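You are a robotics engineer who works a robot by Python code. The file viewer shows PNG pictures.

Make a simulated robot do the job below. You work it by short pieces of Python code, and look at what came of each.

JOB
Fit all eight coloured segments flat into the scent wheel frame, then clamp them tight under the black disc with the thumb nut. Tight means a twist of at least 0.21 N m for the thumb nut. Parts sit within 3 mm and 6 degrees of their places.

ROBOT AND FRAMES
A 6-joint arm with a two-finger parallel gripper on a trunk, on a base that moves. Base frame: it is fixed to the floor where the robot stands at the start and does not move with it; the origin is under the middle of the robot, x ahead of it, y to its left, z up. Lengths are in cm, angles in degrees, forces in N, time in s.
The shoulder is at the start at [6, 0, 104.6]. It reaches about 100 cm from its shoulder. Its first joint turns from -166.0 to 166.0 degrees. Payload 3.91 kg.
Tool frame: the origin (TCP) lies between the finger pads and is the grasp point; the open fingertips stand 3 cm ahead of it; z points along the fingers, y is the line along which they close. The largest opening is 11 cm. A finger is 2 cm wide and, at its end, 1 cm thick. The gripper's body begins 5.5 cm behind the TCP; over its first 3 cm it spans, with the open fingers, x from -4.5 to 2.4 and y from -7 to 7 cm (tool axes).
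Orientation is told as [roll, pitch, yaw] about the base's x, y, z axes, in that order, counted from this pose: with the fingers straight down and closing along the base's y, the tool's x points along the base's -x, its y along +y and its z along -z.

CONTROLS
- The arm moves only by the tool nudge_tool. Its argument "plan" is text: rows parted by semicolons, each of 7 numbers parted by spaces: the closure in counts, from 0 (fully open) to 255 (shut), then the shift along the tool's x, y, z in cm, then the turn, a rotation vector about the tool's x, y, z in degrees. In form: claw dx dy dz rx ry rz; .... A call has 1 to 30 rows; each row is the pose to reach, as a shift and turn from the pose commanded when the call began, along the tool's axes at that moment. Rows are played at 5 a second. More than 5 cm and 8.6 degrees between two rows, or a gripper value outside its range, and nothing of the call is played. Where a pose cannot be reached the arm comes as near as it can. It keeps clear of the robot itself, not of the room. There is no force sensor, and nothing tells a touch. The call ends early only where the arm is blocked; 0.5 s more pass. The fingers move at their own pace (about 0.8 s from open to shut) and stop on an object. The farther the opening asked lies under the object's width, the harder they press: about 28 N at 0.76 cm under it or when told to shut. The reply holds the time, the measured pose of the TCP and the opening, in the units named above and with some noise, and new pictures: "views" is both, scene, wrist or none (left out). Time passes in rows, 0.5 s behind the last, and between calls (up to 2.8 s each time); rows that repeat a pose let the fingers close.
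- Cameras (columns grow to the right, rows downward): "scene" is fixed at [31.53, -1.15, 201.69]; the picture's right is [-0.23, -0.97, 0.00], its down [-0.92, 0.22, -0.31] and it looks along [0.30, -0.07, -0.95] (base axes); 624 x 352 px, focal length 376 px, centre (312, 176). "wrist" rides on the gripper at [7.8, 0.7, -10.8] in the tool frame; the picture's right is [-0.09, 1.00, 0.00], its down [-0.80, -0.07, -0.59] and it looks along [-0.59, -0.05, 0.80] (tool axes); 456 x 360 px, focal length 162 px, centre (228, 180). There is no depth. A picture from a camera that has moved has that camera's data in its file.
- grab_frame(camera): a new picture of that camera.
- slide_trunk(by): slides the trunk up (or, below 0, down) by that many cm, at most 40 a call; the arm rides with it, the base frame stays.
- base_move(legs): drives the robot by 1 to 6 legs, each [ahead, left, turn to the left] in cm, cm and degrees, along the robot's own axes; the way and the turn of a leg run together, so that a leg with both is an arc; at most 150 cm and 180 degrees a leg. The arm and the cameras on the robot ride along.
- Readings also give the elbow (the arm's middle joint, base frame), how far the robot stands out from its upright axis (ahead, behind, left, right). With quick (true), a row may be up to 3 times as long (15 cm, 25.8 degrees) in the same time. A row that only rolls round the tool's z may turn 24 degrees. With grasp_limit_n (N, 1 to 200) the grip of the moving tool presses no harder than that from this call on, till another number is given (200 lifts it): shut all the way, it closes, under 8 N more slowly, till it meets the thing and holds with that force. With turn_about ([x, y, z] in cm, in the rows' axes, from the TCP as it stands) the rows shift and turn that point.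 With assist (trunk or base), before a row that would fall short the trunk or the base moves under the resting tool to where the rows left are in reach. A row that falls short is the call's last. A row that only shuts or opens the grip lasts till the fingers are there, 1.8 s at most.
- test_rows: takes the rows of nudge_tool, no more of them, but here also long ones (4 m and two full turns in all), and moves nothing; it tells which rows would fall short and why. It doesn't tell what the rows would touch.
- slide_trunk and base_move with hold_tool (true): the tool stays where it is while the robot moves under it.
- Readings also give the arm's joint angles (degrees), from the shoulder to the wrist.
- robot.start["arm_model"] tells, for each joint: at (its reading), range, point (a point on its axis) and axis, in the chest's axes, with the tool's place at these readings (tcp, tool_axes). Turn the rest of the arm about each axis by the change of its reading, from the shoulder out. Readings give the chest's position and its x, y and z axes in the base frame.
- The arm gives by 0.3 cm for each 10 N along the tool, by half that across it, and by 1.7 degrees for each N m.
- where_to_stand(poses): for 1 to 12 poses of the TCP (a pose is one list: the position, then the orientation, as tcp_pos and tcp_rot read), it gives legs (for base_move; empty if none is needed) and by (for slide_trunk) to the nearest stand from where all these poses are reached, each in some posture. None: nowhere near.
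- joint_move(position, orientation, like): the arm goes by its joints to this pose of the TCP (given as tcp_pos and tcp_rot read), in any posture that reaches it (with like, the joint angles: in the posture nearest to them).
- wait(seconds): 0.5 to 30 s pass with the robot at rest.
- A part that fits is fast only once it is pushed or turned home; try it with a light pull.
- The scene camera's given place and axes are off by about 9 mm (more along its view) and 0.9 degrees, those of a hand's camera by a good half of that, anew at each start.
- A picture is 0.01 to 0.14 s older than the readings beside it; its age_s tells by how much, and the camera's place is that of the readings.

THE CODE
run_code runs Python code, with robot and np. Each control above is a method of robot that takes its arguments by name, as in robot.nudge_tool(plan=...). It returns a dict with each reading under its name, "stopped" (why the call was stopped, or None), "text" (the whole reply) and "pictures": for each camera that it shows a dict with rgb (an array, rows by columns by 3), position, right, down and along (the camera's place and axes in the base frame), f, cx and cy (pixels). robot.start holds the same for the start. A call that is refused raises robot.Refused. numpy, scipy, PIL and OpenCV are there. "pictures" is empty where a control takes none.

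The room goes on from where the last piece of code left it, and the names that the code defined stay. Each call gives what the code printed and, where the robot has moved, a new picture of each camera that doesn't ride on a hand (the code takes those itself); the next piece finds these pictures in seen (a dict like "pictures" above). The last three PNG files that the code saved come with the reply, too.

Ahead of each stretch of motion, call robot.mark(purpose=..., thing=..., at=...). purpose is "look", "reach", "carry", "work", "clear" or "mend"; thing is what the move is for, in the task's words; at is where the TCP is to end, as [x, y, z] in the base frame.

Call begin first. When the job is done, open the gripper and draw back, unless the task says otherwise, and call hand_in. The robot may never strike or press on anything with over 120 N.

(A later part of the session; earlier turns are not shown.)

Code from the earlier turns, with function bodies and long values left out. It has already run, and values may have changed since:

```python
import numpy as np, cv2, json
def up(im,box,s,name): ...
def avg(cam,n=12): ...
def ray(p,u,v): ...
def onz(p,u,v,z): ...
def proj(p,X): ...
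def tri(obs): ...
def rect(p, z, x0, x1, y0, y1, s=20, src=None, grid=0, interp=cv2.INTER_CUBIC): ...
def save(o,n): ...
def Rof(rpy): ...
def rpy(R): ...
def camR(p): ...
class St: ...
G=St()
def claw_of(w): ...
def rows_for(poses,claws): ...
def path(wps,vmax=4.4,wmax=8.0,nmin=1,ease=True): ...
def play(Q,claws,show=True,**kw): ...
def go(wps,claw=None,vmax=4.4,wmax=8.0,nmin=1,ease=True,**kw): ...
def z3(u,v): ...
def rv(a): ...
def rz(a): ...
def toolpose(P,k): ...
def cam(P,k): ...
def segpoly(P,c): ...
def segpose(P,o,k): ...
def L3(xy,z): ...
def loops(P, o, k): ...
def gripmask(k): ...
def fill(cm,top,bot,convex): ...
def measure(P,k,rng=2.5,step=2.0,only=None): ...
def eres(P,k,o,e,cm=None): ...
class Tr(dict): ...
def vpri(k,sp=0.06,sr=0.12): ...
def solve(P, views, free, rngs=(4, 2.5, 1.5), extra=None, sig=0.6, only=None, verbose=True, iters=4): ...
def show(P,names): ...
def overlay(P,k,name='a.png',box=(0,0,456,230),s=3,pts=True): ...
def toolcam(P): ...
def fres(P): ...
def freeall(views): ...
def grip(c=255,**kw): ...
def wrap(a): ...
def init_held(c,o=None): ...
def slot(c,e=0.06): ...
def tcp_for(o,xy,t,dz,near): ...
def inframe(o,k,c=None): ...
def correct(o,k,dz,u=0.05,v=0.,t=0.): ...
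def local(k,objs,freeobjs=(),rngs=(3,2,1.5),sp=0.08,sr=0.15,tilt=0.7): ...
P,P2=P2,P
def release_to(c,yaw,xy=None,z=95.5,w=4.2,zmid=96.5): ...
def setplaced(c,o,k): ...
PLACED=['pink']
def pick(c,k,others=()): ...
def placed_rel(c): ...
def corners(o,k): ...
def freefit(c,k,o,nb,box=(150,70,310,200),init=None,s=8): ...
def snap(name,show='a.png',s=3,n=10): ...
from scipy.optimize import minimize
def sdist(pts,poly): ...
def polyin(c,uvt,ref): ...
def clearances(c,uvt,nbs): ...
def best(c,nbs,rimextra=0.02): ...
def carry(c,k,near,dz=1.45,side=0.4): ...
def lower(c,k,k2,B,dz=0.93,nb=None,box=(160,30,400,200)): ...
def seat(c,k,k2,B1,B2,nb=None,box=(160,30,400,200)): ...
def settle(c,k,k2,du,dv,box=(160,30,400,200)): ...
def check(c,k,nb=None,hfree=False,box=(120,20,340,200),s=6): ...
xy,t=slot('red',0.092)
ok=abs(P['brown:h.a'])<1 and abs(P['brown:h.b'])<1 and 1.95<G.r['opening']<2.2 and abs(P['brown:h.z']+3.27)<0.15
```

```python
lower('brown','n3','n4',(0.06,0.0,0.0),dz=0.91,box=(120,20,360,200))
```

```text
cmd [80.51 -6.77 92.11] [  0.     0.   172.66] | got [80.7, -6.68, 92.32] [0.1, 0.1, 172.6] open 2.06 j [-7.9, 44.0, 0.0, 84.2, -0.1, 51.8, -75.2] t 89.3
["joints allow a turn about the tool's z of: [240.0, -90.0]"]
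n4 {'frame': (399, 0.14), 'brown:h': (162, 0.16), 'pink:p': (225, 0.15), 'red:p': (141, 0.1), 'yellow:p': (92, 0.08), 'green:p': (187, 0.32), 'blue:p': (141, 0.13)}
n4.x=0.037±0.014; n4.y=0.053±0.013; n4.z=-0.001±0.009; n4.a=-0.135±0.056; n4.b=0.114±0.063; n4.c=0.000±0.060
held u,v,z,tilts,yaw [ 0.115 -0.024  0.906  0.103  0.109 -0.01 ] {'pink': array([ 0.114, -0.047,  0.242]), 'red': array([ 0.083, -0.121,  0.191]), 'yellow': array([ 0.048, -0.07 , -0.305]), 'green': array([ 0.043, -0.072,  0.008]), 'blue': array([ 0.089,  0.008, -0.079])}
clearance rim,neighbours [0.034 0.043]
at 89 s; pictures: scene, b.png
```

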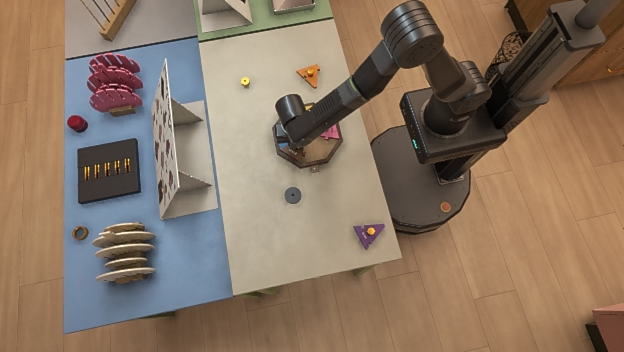

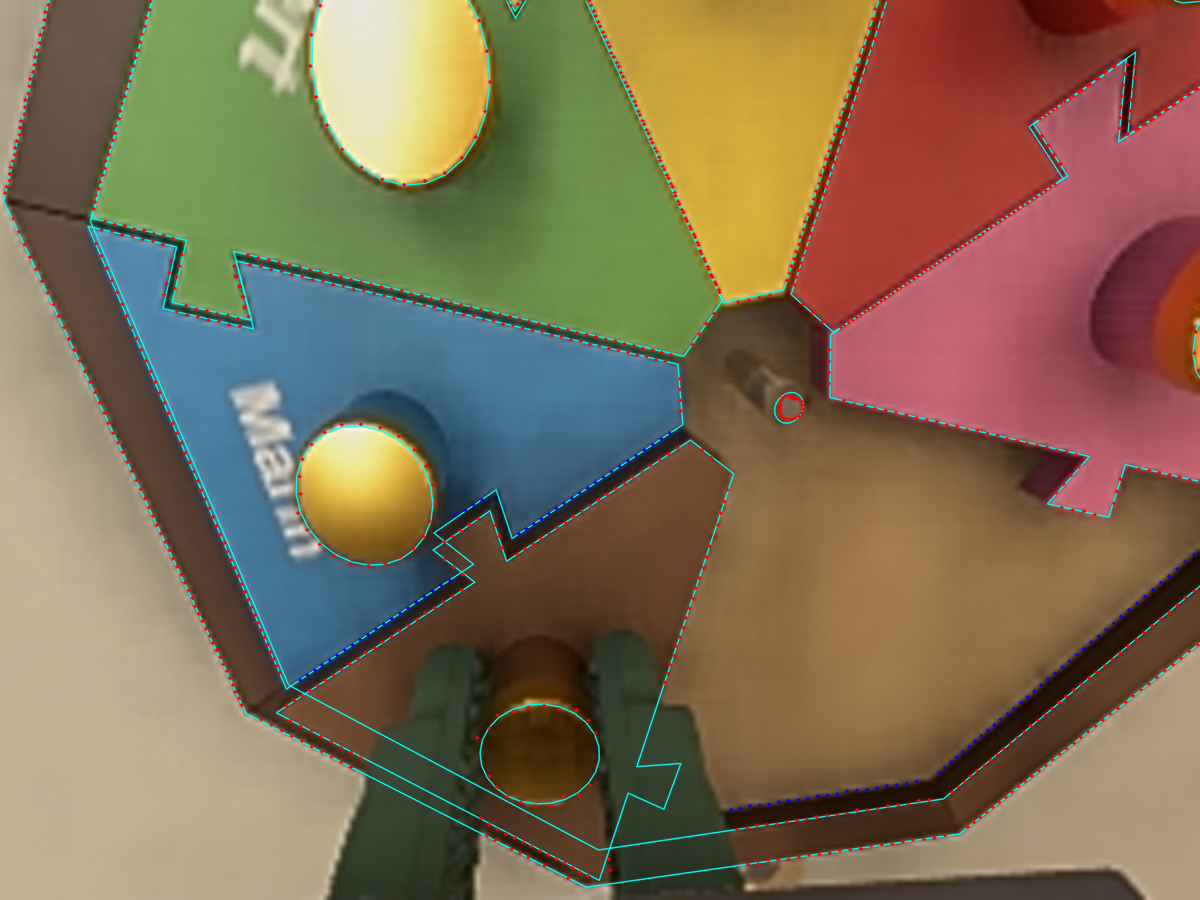

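```python
seat('brown','n4','n5',(0.035,0.0,0.0),(0.11,0.0,0.0),box=(120,20,360,200))
```

```text
cmd [80.5  -6.79 91.1 ] [  0.     0.   172.67] | got [80.62, -6.73, 91.38] [0.0, 0.1, 172.6] open 2.06 j [-7.9, 44.8, 0.0, 84.5, -0.1, 50.6, -75.2] t 90.3
["joints allow a turn about the tool's z of: [240.0, -90.0]"]
n5 {'frame': (397, 0.13), 'brown:h': (115, 0.51), 'pink:p': (233, 0.16), 'red:p': (146, 0.11), 'yellow:p': (95, 0.08), 'green:p': (195, 0.35), 'blue:p': (200, 0.21)}
n5.x=0.053±0.012; n5.y=0.051±0.011; n5.z=0.156±0.008; n5.a=-0.061±0.049; n5.b=0.122±0.059; n5.c=-0.010±0.058
held u,v,z,tilts,yaw [ 0.1   -0.013  0.057  0.058  0.049 -0.011] {'pink': array([ 0.114, -0.041,  0.222]), 'red': array([ 0.091, -0.119,  0.162]), 'yellow': array([ 0.047, -0.072, -0.286]), 'green': array([ 0.045, -0.074,  0.03 ]), 'blue': array([0.067, 0.002, 0.009])}
clearance rim,neighbours [0.049 0.041]
at 90 s; pictures: scene, b.png
```

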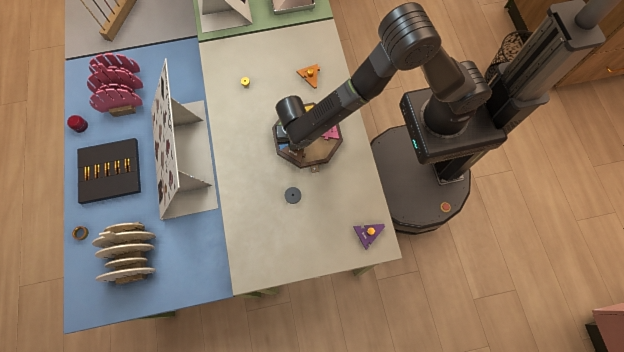

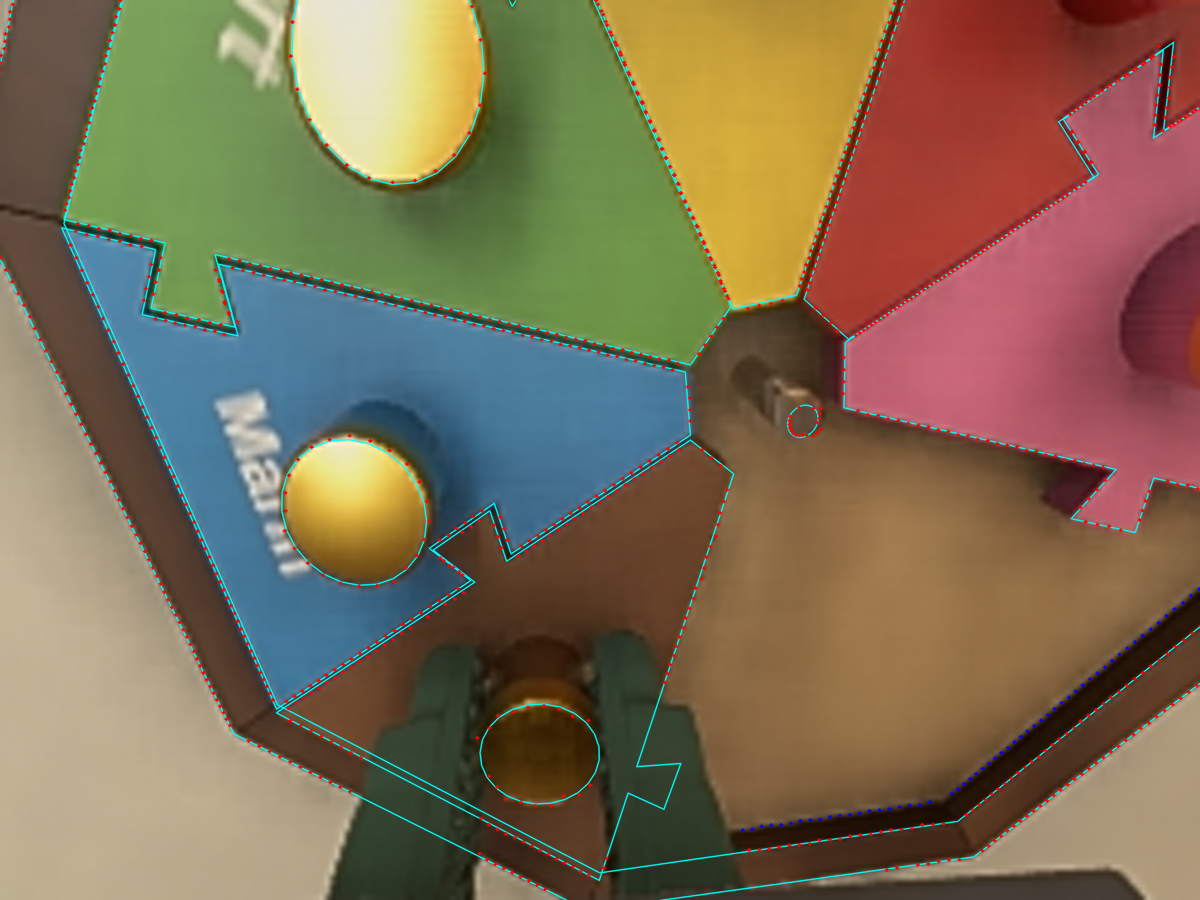

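```python
setplaced('brown','brown:h','n5'); PLACED.append('brown')
release_to('purple',155,w=5)
snap('p1')
local('p1',['purple:t'],['purple:t'],rngs=(4,3,2,1.5),sp=0.02,sr=0.05)
overlay(P,'p1','c.png')
```

```text
["joints allow a turn about the tool's z of: [240.0, -90.0]"]
cmd [ 48.11 -22.59  95.5 ] [  0.   0. 155.] | got [48.33, -22.58, 95.61] [-0.4, 0.2, 154.9] open 5.04 j [-50.3, 37.5, 0.0, 89.3, -0.4, 53.1, -15.0] t 93.8
["joints allow a turn about the tool's z of: [180.0, -150.0]"]
p1 {'purple:t': (153, 0.16)}
p1.x=0.000±0.020; p1.y=0.000±0.020; p1.z=-0.003±0.019; p1.a=-0.001±0.050; p1.b=-0.004±0.050; p1.c=-0.000±0.050; purple:t.x=48.046±0.024; purple:t.y=-22.657±0.025; purple:t.t=103.511±0.178
at 94 s; pictures: scene, a.png, c.png
```

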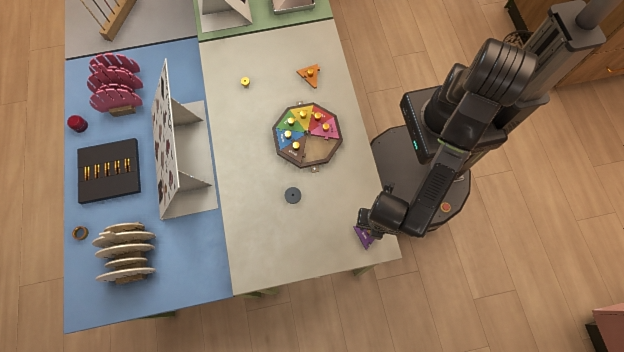

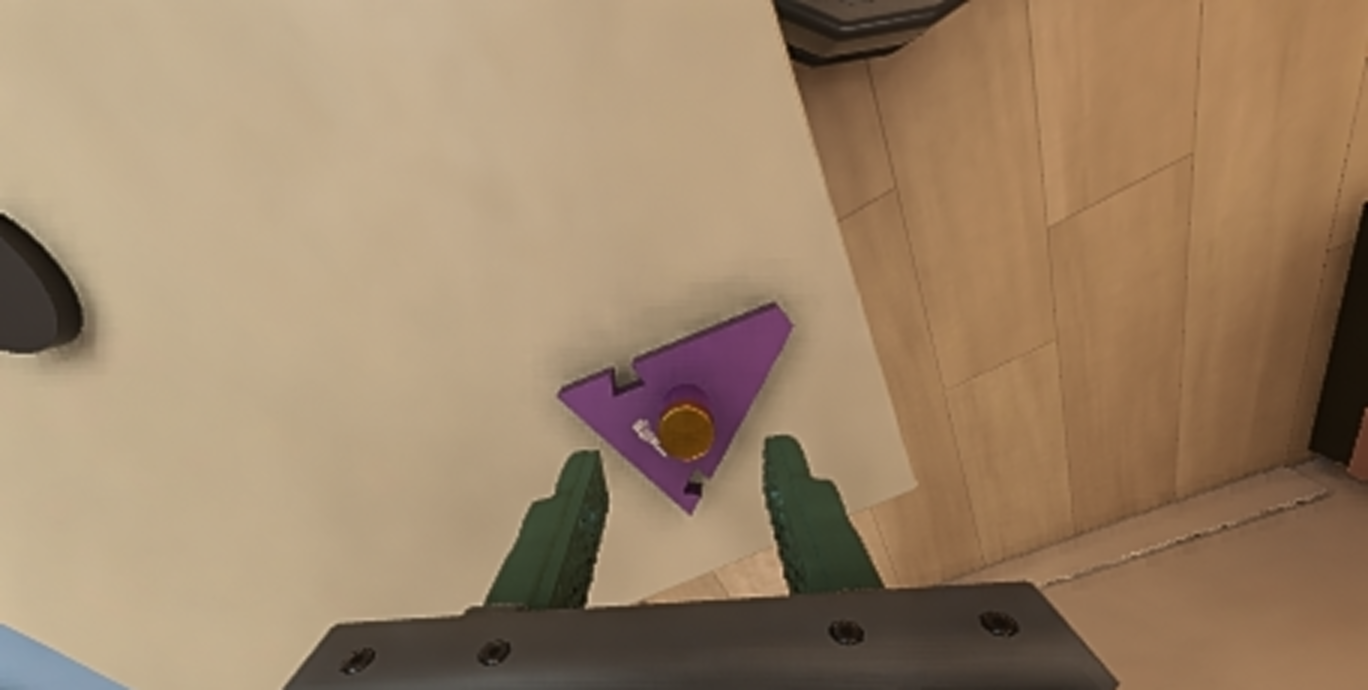

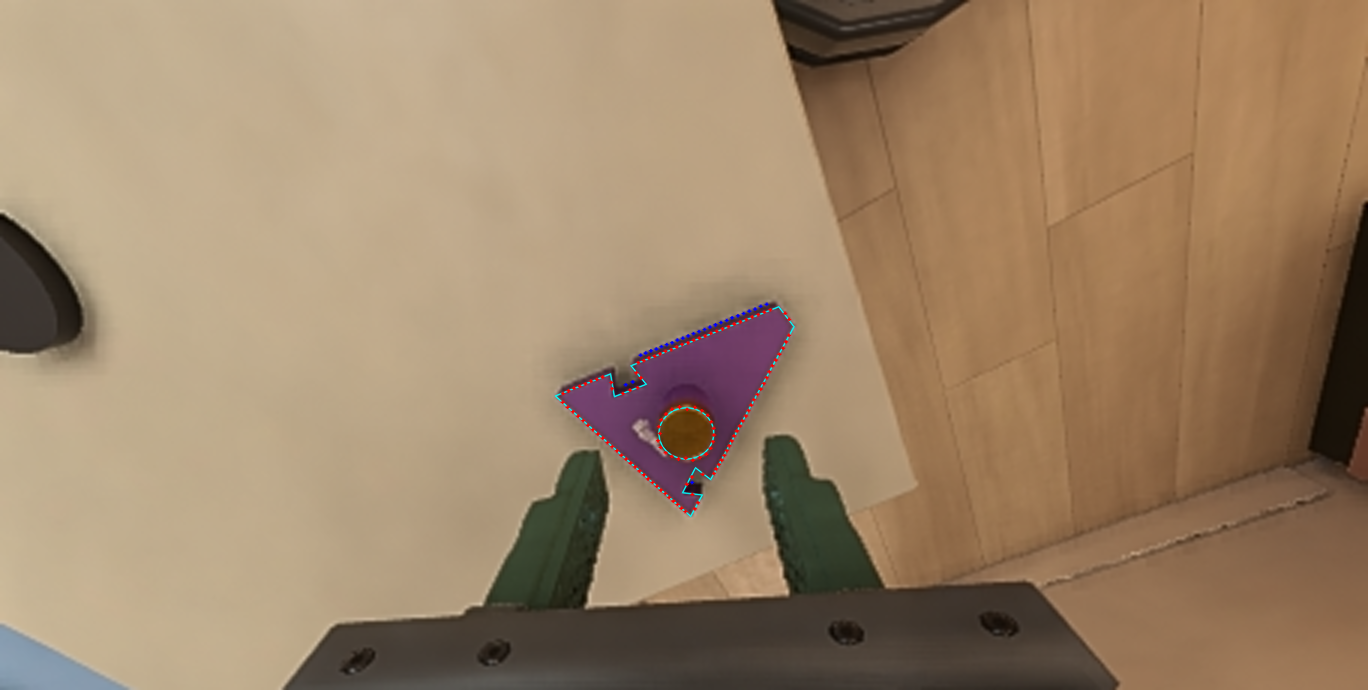

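```python
pick('purple','p2',[])
ok=abs(P['purple:h.a'])<1 and abs(P['purple:h.b'])<1 and 1.95<G.r['opening']<2.2 and abs(P['purple:h.z']+3.27)<0.15
os_=overlay(P,'p2','c.png',(150,70,310,200),7)
if ok:
    carry('purple','p3',230)
    check('purple','p3',box=(80,0,420,210),s=4); B=best('purple',['brown'])
```

```text
cmd [ 48.05 -22.66  90.23] [  0.   0. 155.] | got [48.22, -22.63, 90.25] [-0.3, 0.2, 155.0] open 2.07 j [-50.3, 42.9, 0.0, 91.1, -0.2, 46.0, -15.1] t 95.6
["joints allow a turn about the tool's z of: [180.0, -150.0]"]
p2 {'purple:h': (168, 0.11)}
p2.x=-0.000±0.040; p2.y=-0.000±0.040; p2.z=0.000±0.040; p2.a=-0.000±0.080; p2.b=0.000±0.080; p2.c=-0.000±0.080; purple:h.x=-0.010±0.015; purple:h.y=0.004±0.012; purple:h.t=-51.404±0.157; purple:h.z=-3.311±0.033; purple:h.a=0.060±0.344; purple:h.b=0.006±0.266
cmd [ 78.52 -11.23  92.67] [  0.     0.   230.16] | got [78.53, -11.24, 92.9] [0.4, 0.0, -129.8] open 2.06 j [-11.1, 39.4, 0.0, 92.1, -0.3, 48.6, -129.6] t 98.7
["joints allow a turn about the tool's z of: [300.0, -40.0]"]
p3 {'frame': (263, 0.15), 'purple:h': (166, 0.23), 'pink:p': (95, 0.21), 'red:p': (189, 0.15), 'yellow:p': (174, 0.09), 'green:p': (102, 0.16), 'blue:p': (160, 0.17), 'brown:p': (91, 0.17)}
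p3.x=-0.075±0.012; p3.y=0.054±0.013; p3.z=0.076±0.011; p3.a=-0.149±0.060; p3.b=-0.123±0.059; p3.c=0.279±0.055
held u,v,z,tilts,yaw [ 0.109 -0.044  1.526  0.18   0.176  0.279] {'pink': array([ 0.128, -0.048,  0.182]), 'red': array([ 0.118, -0.143,  0.029]), 'yellow': array([ 0.054, -0.083, -0.271]), 'green': array([ 0.015, -0.093,  0.061]), 'blue': array([ 0.051, -0.003,  0.011]), 'brown': array([ 0.12 ,  0.016, -0.021])}
clearance rim,neighbours [0.021 0.008]
best [ 0.086 -0.025 -0.003] clear [0.064 0.039]
at 99 s; pictures: scene, c.png, a.png, b.png
```

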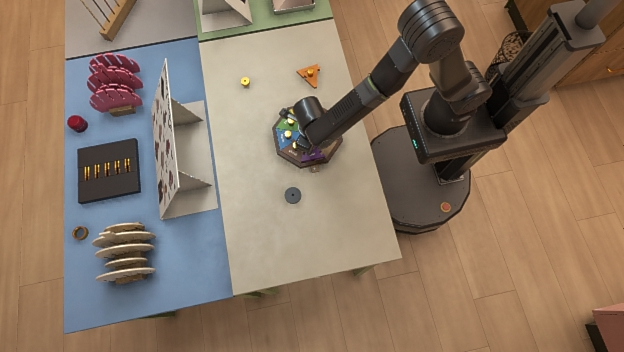

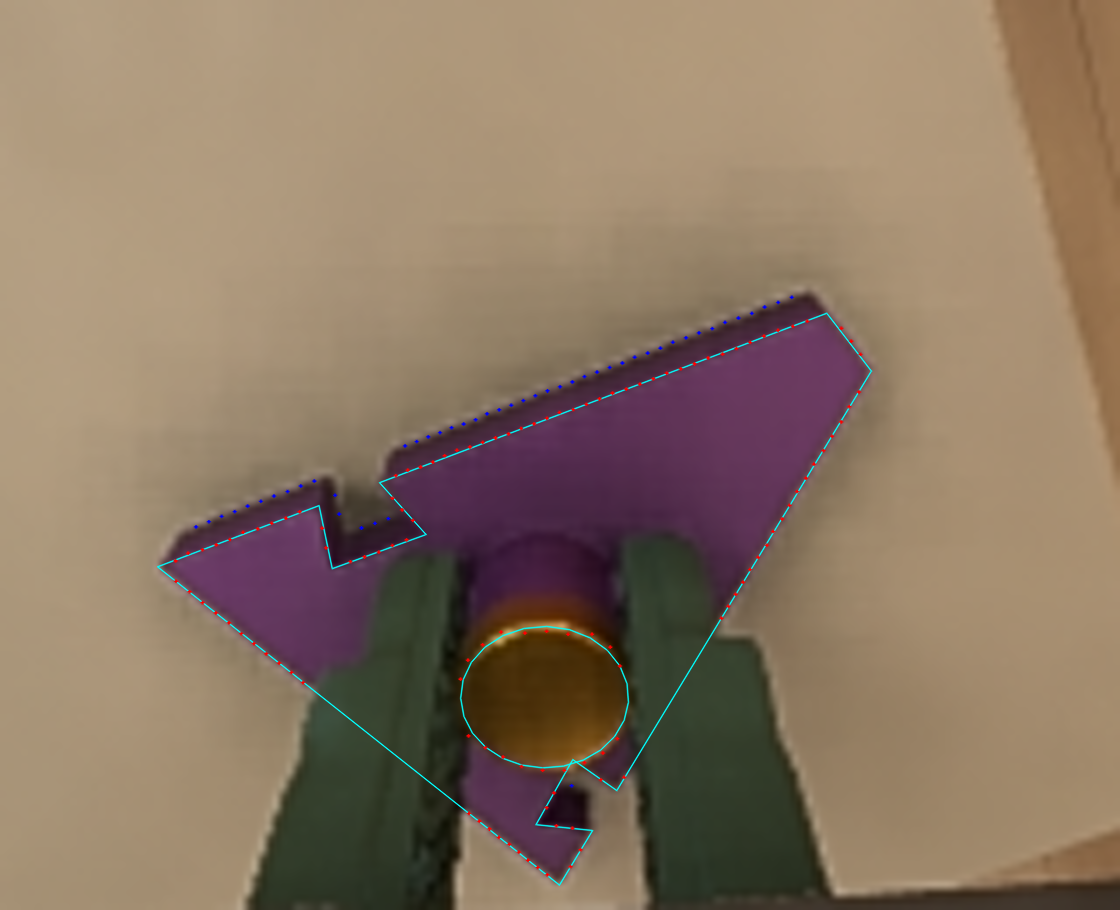

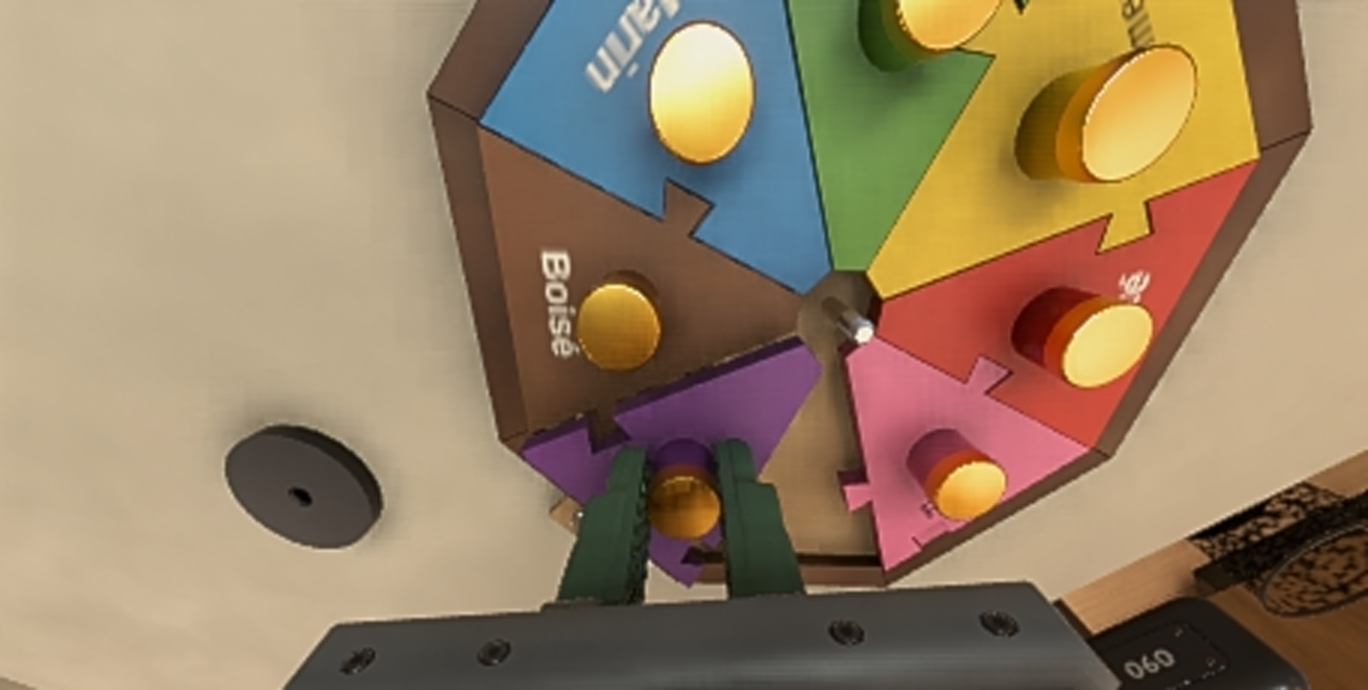

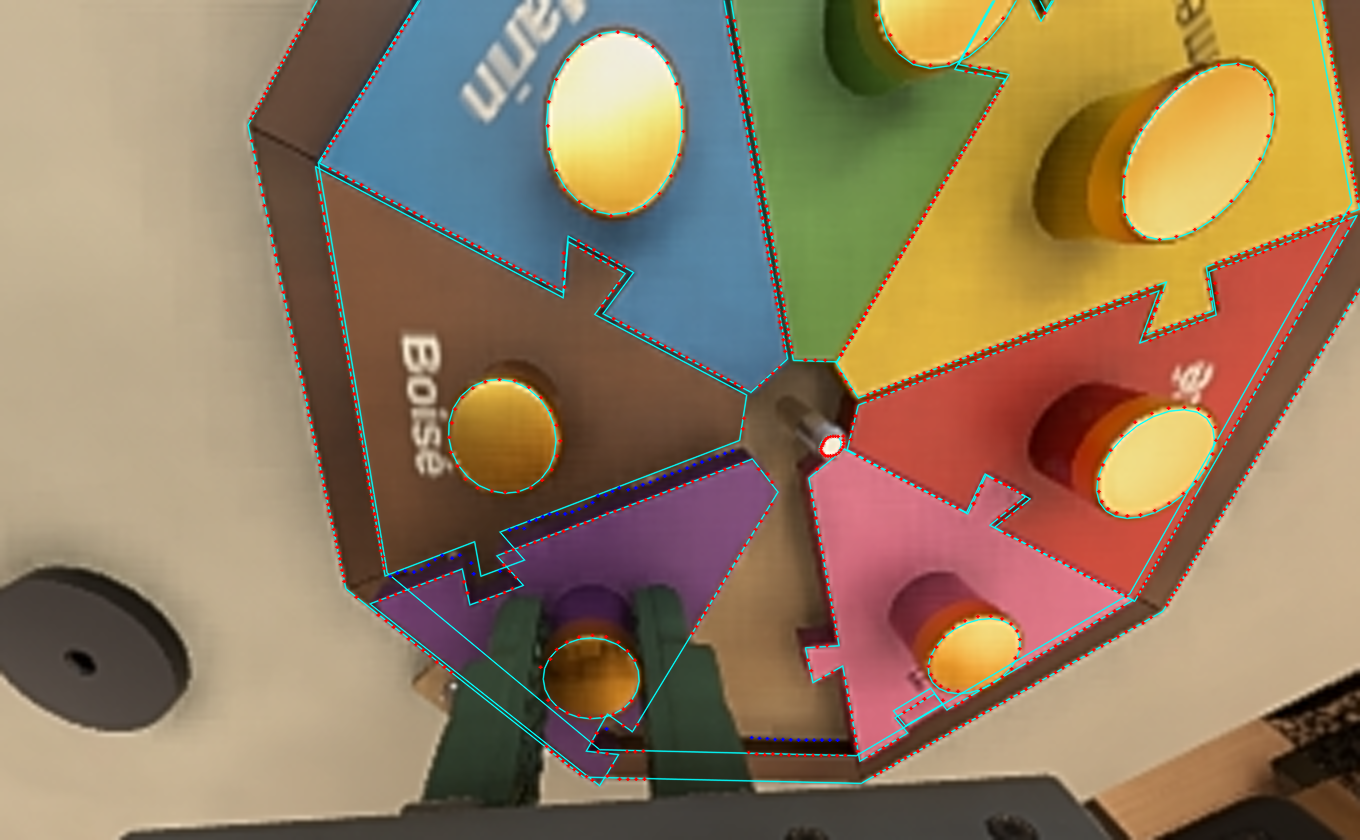

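```python
lower('purple','p3','p4',(0.085,-0.025,0.05),dz=0.92,box=(120,20,360,200))
```

```text
cmd [ 78.54 -11.24  92.07] [  0.     0.   229.93] | got [78.76, -11.15, 92.13] [0.3, 0.0, -130.1] open 2.06 j [-11.0, 40.1, 0.0, 92.3, -0.2, 47.8, -129.3] t 99.8
["joints allow a turn about the tool's z of: [300.0, -40.0]"]
p4 {'frame': (284, 0.1), 'purple:h': (152, 0.24), 'pink:p': (91, 0.17), 'red:p': (193, 0.15), 'yellow:p': (177, 0.08), 'green:p': (104, 0.16), 'blue:p': (166, 0.41), 'brown:p': (118, 0.21)}
p4.x=0.030±0.011; p4.y=0.088±0.012; p4.z=-0.033±0.010; p4.a=-0.388±0.059; p4.b=-0.149±0.056; p4.c=0.031±0.052
held u,v,z,tilts,yaw [-0.021 -0.048  0.811  0.417  0.209 -0.197] {'pink': array([ 0.129, -0.063,  0.213]), 'red': array([ 0.107, -0.14 ,  0.03 ]), 'yellow': array([ 0.043, -0.068, -0.26 ]), 'green': array([ 0.013, -0.072,  0.043]), 'blue': array([ 0.045, -0.054,  0.044]), 'brown': array([ 0.1  , -0.014, -0.002])}
clearance rim,neighbours [ 0.132 -0.018]
at 100 s; pictures: scene, b.png
```

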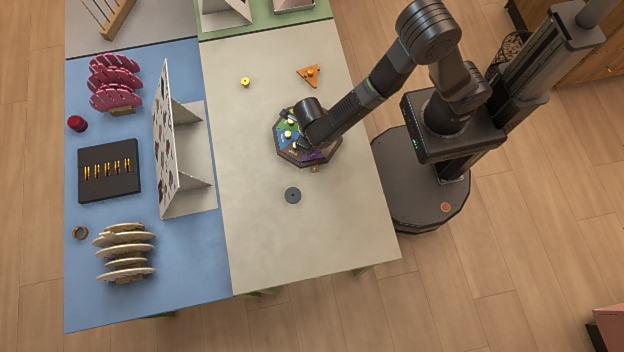

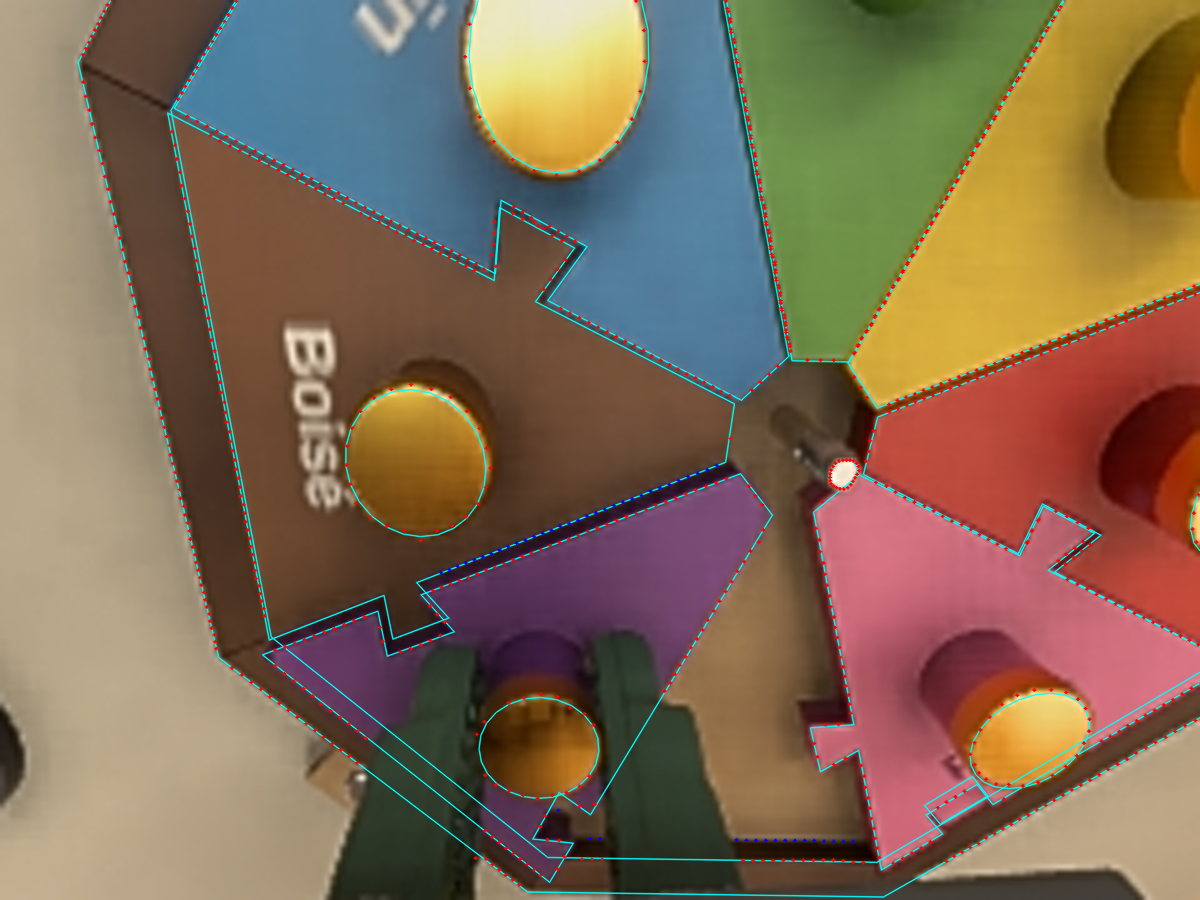

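```python
seat('purple','p4','p5',(-0.01,-0.04,-0.1),(0.08,-0.02,-0.05),box=(120,20,360,200))
print(best('orange',['pink']))
```

```text
cmd [ 78.44 -11.27  91.15] [  0.     0.   230.08] | got [78.7, -11.24, 91.44] [0.2, 0.1, -130.1] open 2.06 j [-11.1, 40.9, 0.0, 92.6, -0.2, 46.5, -129.1] t 100.8
["joints allow a turn about the tool's z of: [300.0, -40.0]"]
p5 {'frame': (245, 0.11), 'purple:h': (120, 0.36), 'pink:p': (92, 0.22), 'red:p': (203, 0.17), 'yellow:p': (189, 0.08), 'green:p': (108, 0.17), 'blue:p': (164, 0.41), 'brown:p': (187, 0.17)}
p5.x=0.012±0.010; p5.y=0.072±0.011; p5.z=0.088±0.009; p5.a=-0.287±0.055; p5.b=-0.111±0.052; p5.c=-0.122±0.060
held u,v,z,tilts,yaw [ 0.099 -0.009  0.021  0.318  0.168 -0.204] {'pink': array([ 0.122, -0.055,  0.209]), 'red': array([ 0.104, -0.135,  0.074]), 'yellow': array([ 0.036, -0.065, -0.23 ]), 'green': array([ 0.014, -0.07 ,  0.05 ]), 'blue': array([ 0.042, -0.059,  0.087]), 'brown': array([ 0.09 , -0.025,  0.051])}
clearance rim,neighbours [0.036 0.055]
best [ 0.107 -0.     0.001] clear [0.043 0.02 ]
[ 0.1071387  -0.00014774  0.00115059]
at 101 s; pictures: scene, b.png
```

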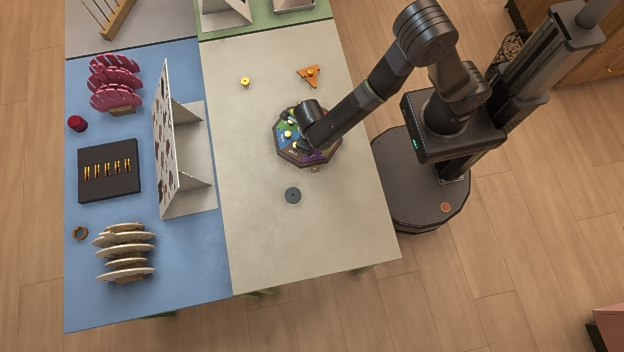

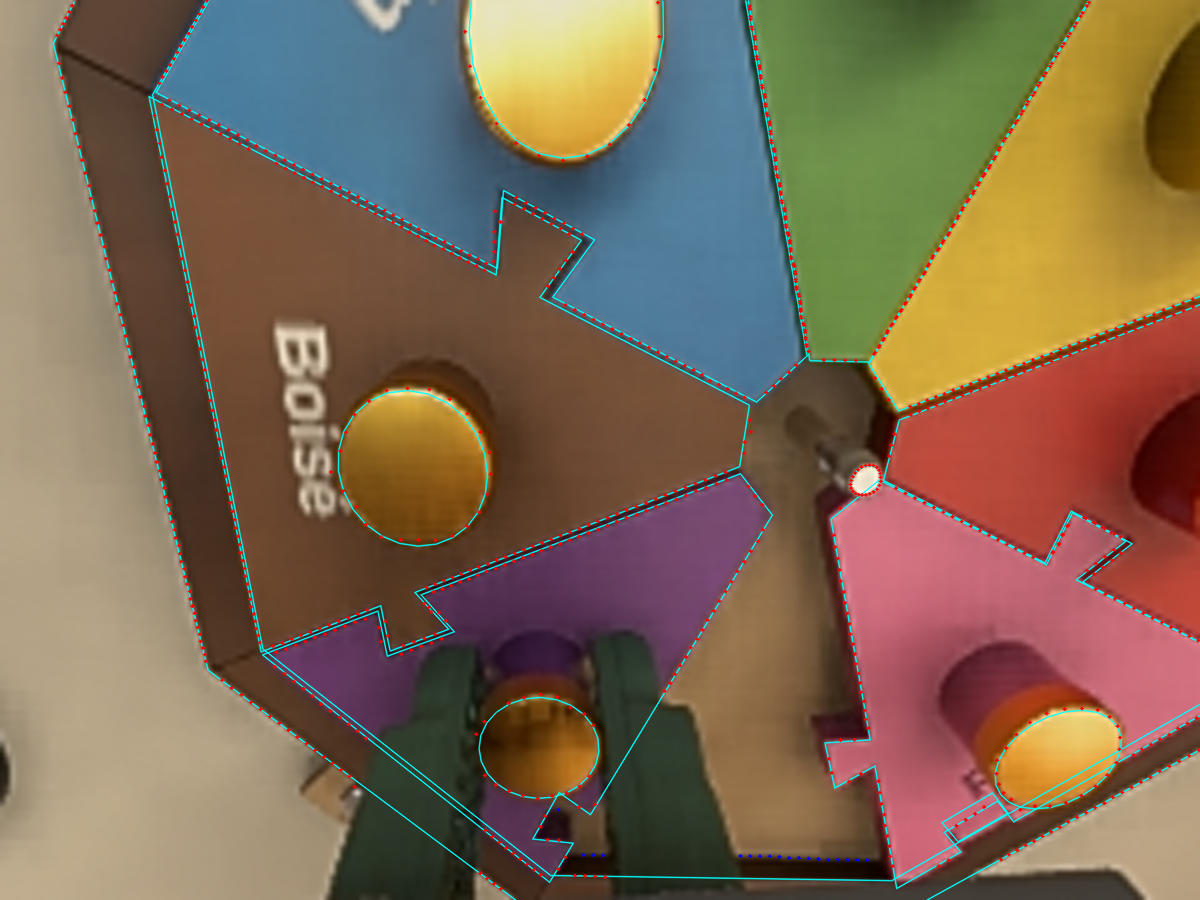

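```python
setplaced('purple','purple:h','p5')
def maxmin(c,nbs):
    f=lambda z:np.log(np.exp(-clearances(c,[z[0],z[1],z[2]*10],nbs)/0.004).sum())*0.004
    r=minimize(f,[0.1,0,0],method='Nelder-Mead',options=dict(xatol=1e-3,fatol=1e-4,initial_simplex=np.array([[.1,0,0],[.06,0,0],[.1,-.04,0],[.1,0,.02]])))
    z=r.x*[1,1,10]; return z.round(3),clearances(c,z,nbs).round(3)
print(maxmin('orange',['purple','pink']), maxmin('orange',['pink']))
keep=(P['purple:p.x'],P['purple:p.y'])
for du,dv in ((0,-.04),(-.03,-.03),(.02,-.04),(-.04,0)):
    d=rz(slot('purple')[1])@[du,dv,0]; P['purple:p.x'],P['purple:p.y']=keep[0]+d[0],keep[1]+d[1]; print(du,dv,maxmin('orange',['purple','pink']))
P['purple:p.x'],P['purple:p.y']=keep
```

```text
(array([ 0.119, -0.003,  0.006]), array([0.031, 0.037, 0.028])) (array([ 0.119, -0.003,  0.006]), array([0.03 , 0.028]))
0 -0.04 (array([ 0.113, -0.009, -0.107]), array([0.029, 0.025, 0.022]))
-0.03 -0.03 (array([ 0.109, -0.015, -0.222]), array([0.025, 0.02 , 0.017]))
0.02 -0.04 (array([ 0.117, -0.003, -0.004]), array([0.033, 0.03 , 0.026]))
-0.04 0 (array([ 0.112, -0.011, -0.146]), array([0.028, 0.023, 0.02 ]))
at 101 s; pictures: none, as the robot has not moved
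```

```python
PLACED.append('purple')
release_to('orange',187,w=5)
snap('o1')
local('o1',['orange:t','frame'],['orange:t'],rngs=(4,3,2,1.5),sp=0.02,sr=0.05)
overlay(P,'o1','c.png')
```

```text
["joints allow a turn about the tool's z of: [300.0, -40.0]"]
cmd [107.22 -17.74  95.5 ] [  0.   0. 187.] | got [107.36, -17.71, 95.65] [0.1, 0.3, -173.1] open 5.07 j [24.6, 37.6, 0.0, 88.9, -0.3, 53.4, -121.9] t 104.4
["joints allow a turn about the tool's z of: [290.0, -50.0]"]
o1 {'orange:t': (130, 0.24)}
o1.x=-0.000±0.020; o1.y=0.000±0.020; o1.z=0.009±0.019; o1.a=-0.000±0.050; o1.b=0.003±0.050; o1.c=-0.000±0.050; orange:t.x=107.266±0.024; orange:t.y=-17.815±0.025; orange:t.t=7.079±0.183
at 104 s; pictures: scene, a.png, c.png
```

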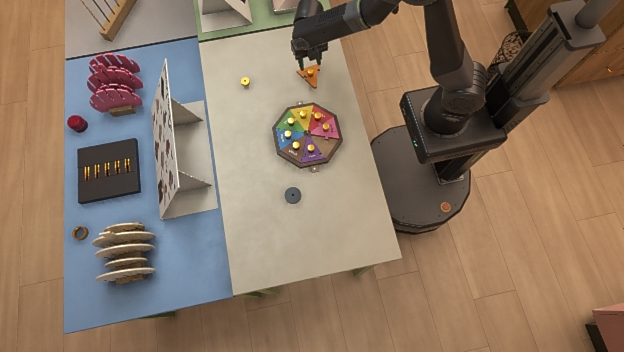

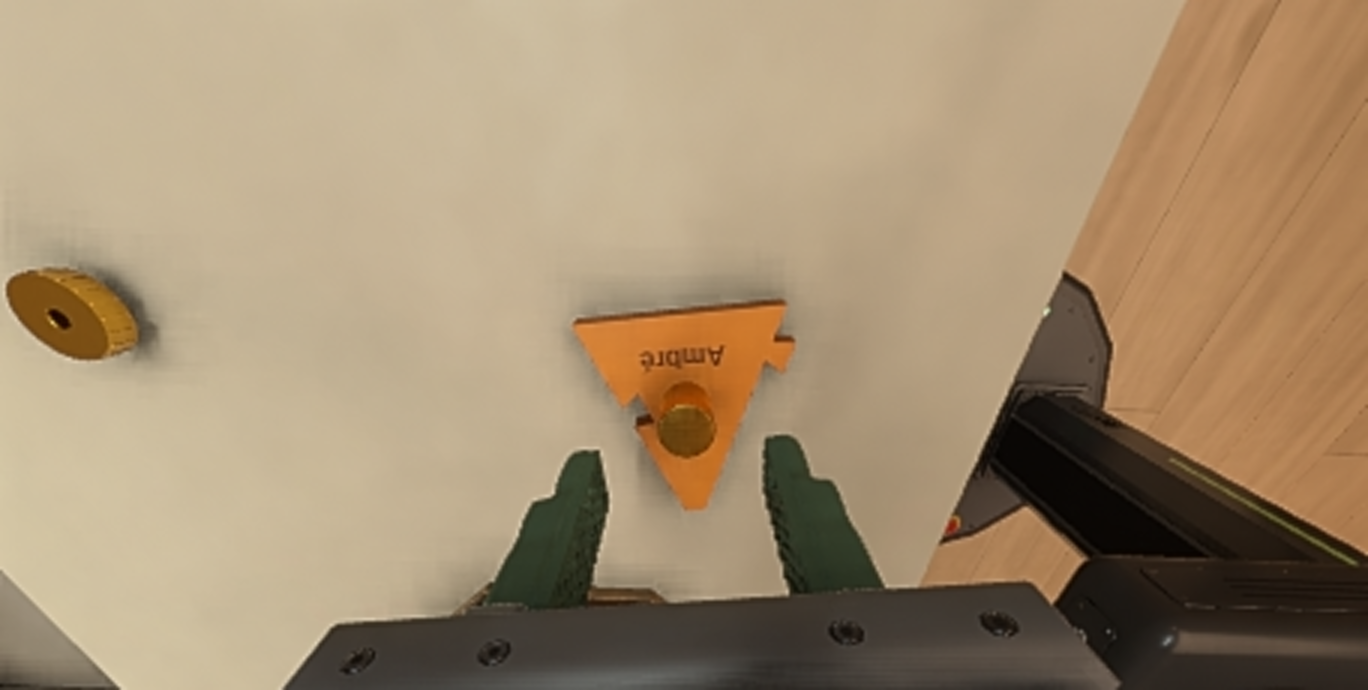

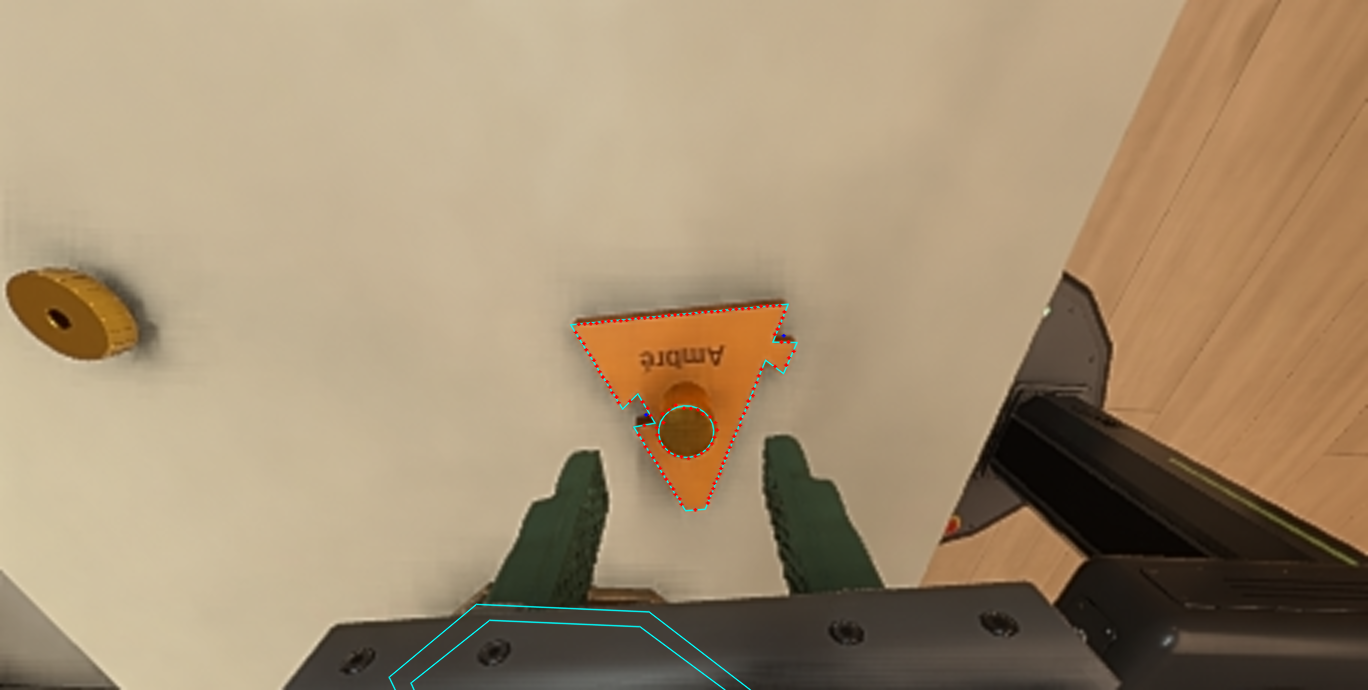

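```python
pick('orange','o2',[])
ok=abs(P['orange:h.a'])<1 and abs(P['orange:h.b'])<1 and 1.95<G.r['opening']<2.2 and abs(P['orange:h.z']+3.27)<0.15
os_=overlay(P,'o2','c.png',(150,70,310,200),7)
if ok:
    c='orange'; o='orange:h'; T=tcp_for(o,*slot(c,0.11),0,44); p0=G.p.copy(); y0=G.rpy[2]
    T[:2]-=[0.02,0.03]
    robot.mark(purpose='carry',thing='orange segment',at=list(T[:3]))
    d=T[:2]-p0[:2]; u=d/np.linalg.norm(d); dy=T[3]-y0
    go([[*(p0[:2]+0.3*u),94.2,y0+0.015*dy],[*(p0[:2]+0.25*d),97,y0+0.25*dy],[*(p0[:2]+0.85*d),97.2,y0+0.88*dy],[*T[:2],96,T[3]],[*T[:2],94.2,T[3]],[T[0],T[1],T[2]+1.4,T[3]]])
    snap('o3')
    check('orange','o3',nb=['purple','pink'],box=(80,20,380,210),s=4); print(maxmin('orange',['purple','pink']))
```

```text
cmd [107.27 -17.82  90.23] [  0.   0. 187.] | got [107.48, -17.71, 90.49] [0.3, 0.0, -173.0] open 2.04 j [24.7, 43.0, 0.0, 90.5, -0.2, 46.6, -122.0] t 106.2
["joints allow a turn about the tool's z of: [290.0, -50.0]"]
o2 {'orange:h': (169, 0.18)}
o2.x=0.000±0.040; o2.y=0.000±0.040; o2.z=-0.000±0.040; o2.a=0.000±0.080; o2.b=0.000±0.080; o2.c=0.000±0.080; orange:h.x=0.002±0.011; orange:h.y=-0.017±0.011; orange:h.t=-179.905±0.143; orange:h.z=-3.394±0.031; orange:h.a=-0.061±0.363; orange:h.b=0.025±0.261
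cmd [ 80.2 -15.8  92.7] [ 0.    0.   43.66] | got [80.42, -15.82, 92.84] [-0.1, -0.1, 43.6] open 2.05 j [-10.0, 35.1, 0.0, 100.4, -0.2, 44.5, 56.0] t 110.9
["joints allow a turn about the tool's z of: [110.0, -220.0]"]
o3 {'frame': (144, 0.22), 'orange:h': (134, 0.33), 'pink:p': (55, 0.21), 'red:p': (20, 0.1), 'brown:p': (30, 0.22), 'purple:p': (70, 0.16)}
o3.x=-0.006±0.017; o3.y=-0.008±0.017; o3.z=0.060±0.018; o3.a=0.082±0.118; o3.b=-0.044±0.117; o3.c=0.052±0.087
held u,v,z,tilts,yaw [0.149 0.008 1.46  0.033 0.063 0.052] {'pink': array([ 0.111, -0.039,  0.25 ]), 'red': array([ 0.107, -0.13 ,  0.067]), 'yellow': array([ 0.036, -0.065, -0.23 ]), 'green': array([ 0.014, -0.07 ,  0.05 ]), 'blue': array([ 0.042, -0.059,  0.087]), 'brown': array([ 0.097, -0.074, -0.079]), 'purple': array([ 0.096,  0.021, -0.148])}
clearance rim,neighbours [-0.003  0.021  0.04 ]
(array([ 0.114, -0.004, -0.001]), array([0.036, 0.046, 0.034]))
at 111 s; pictures: scene, c.png, a.png, b.png
```

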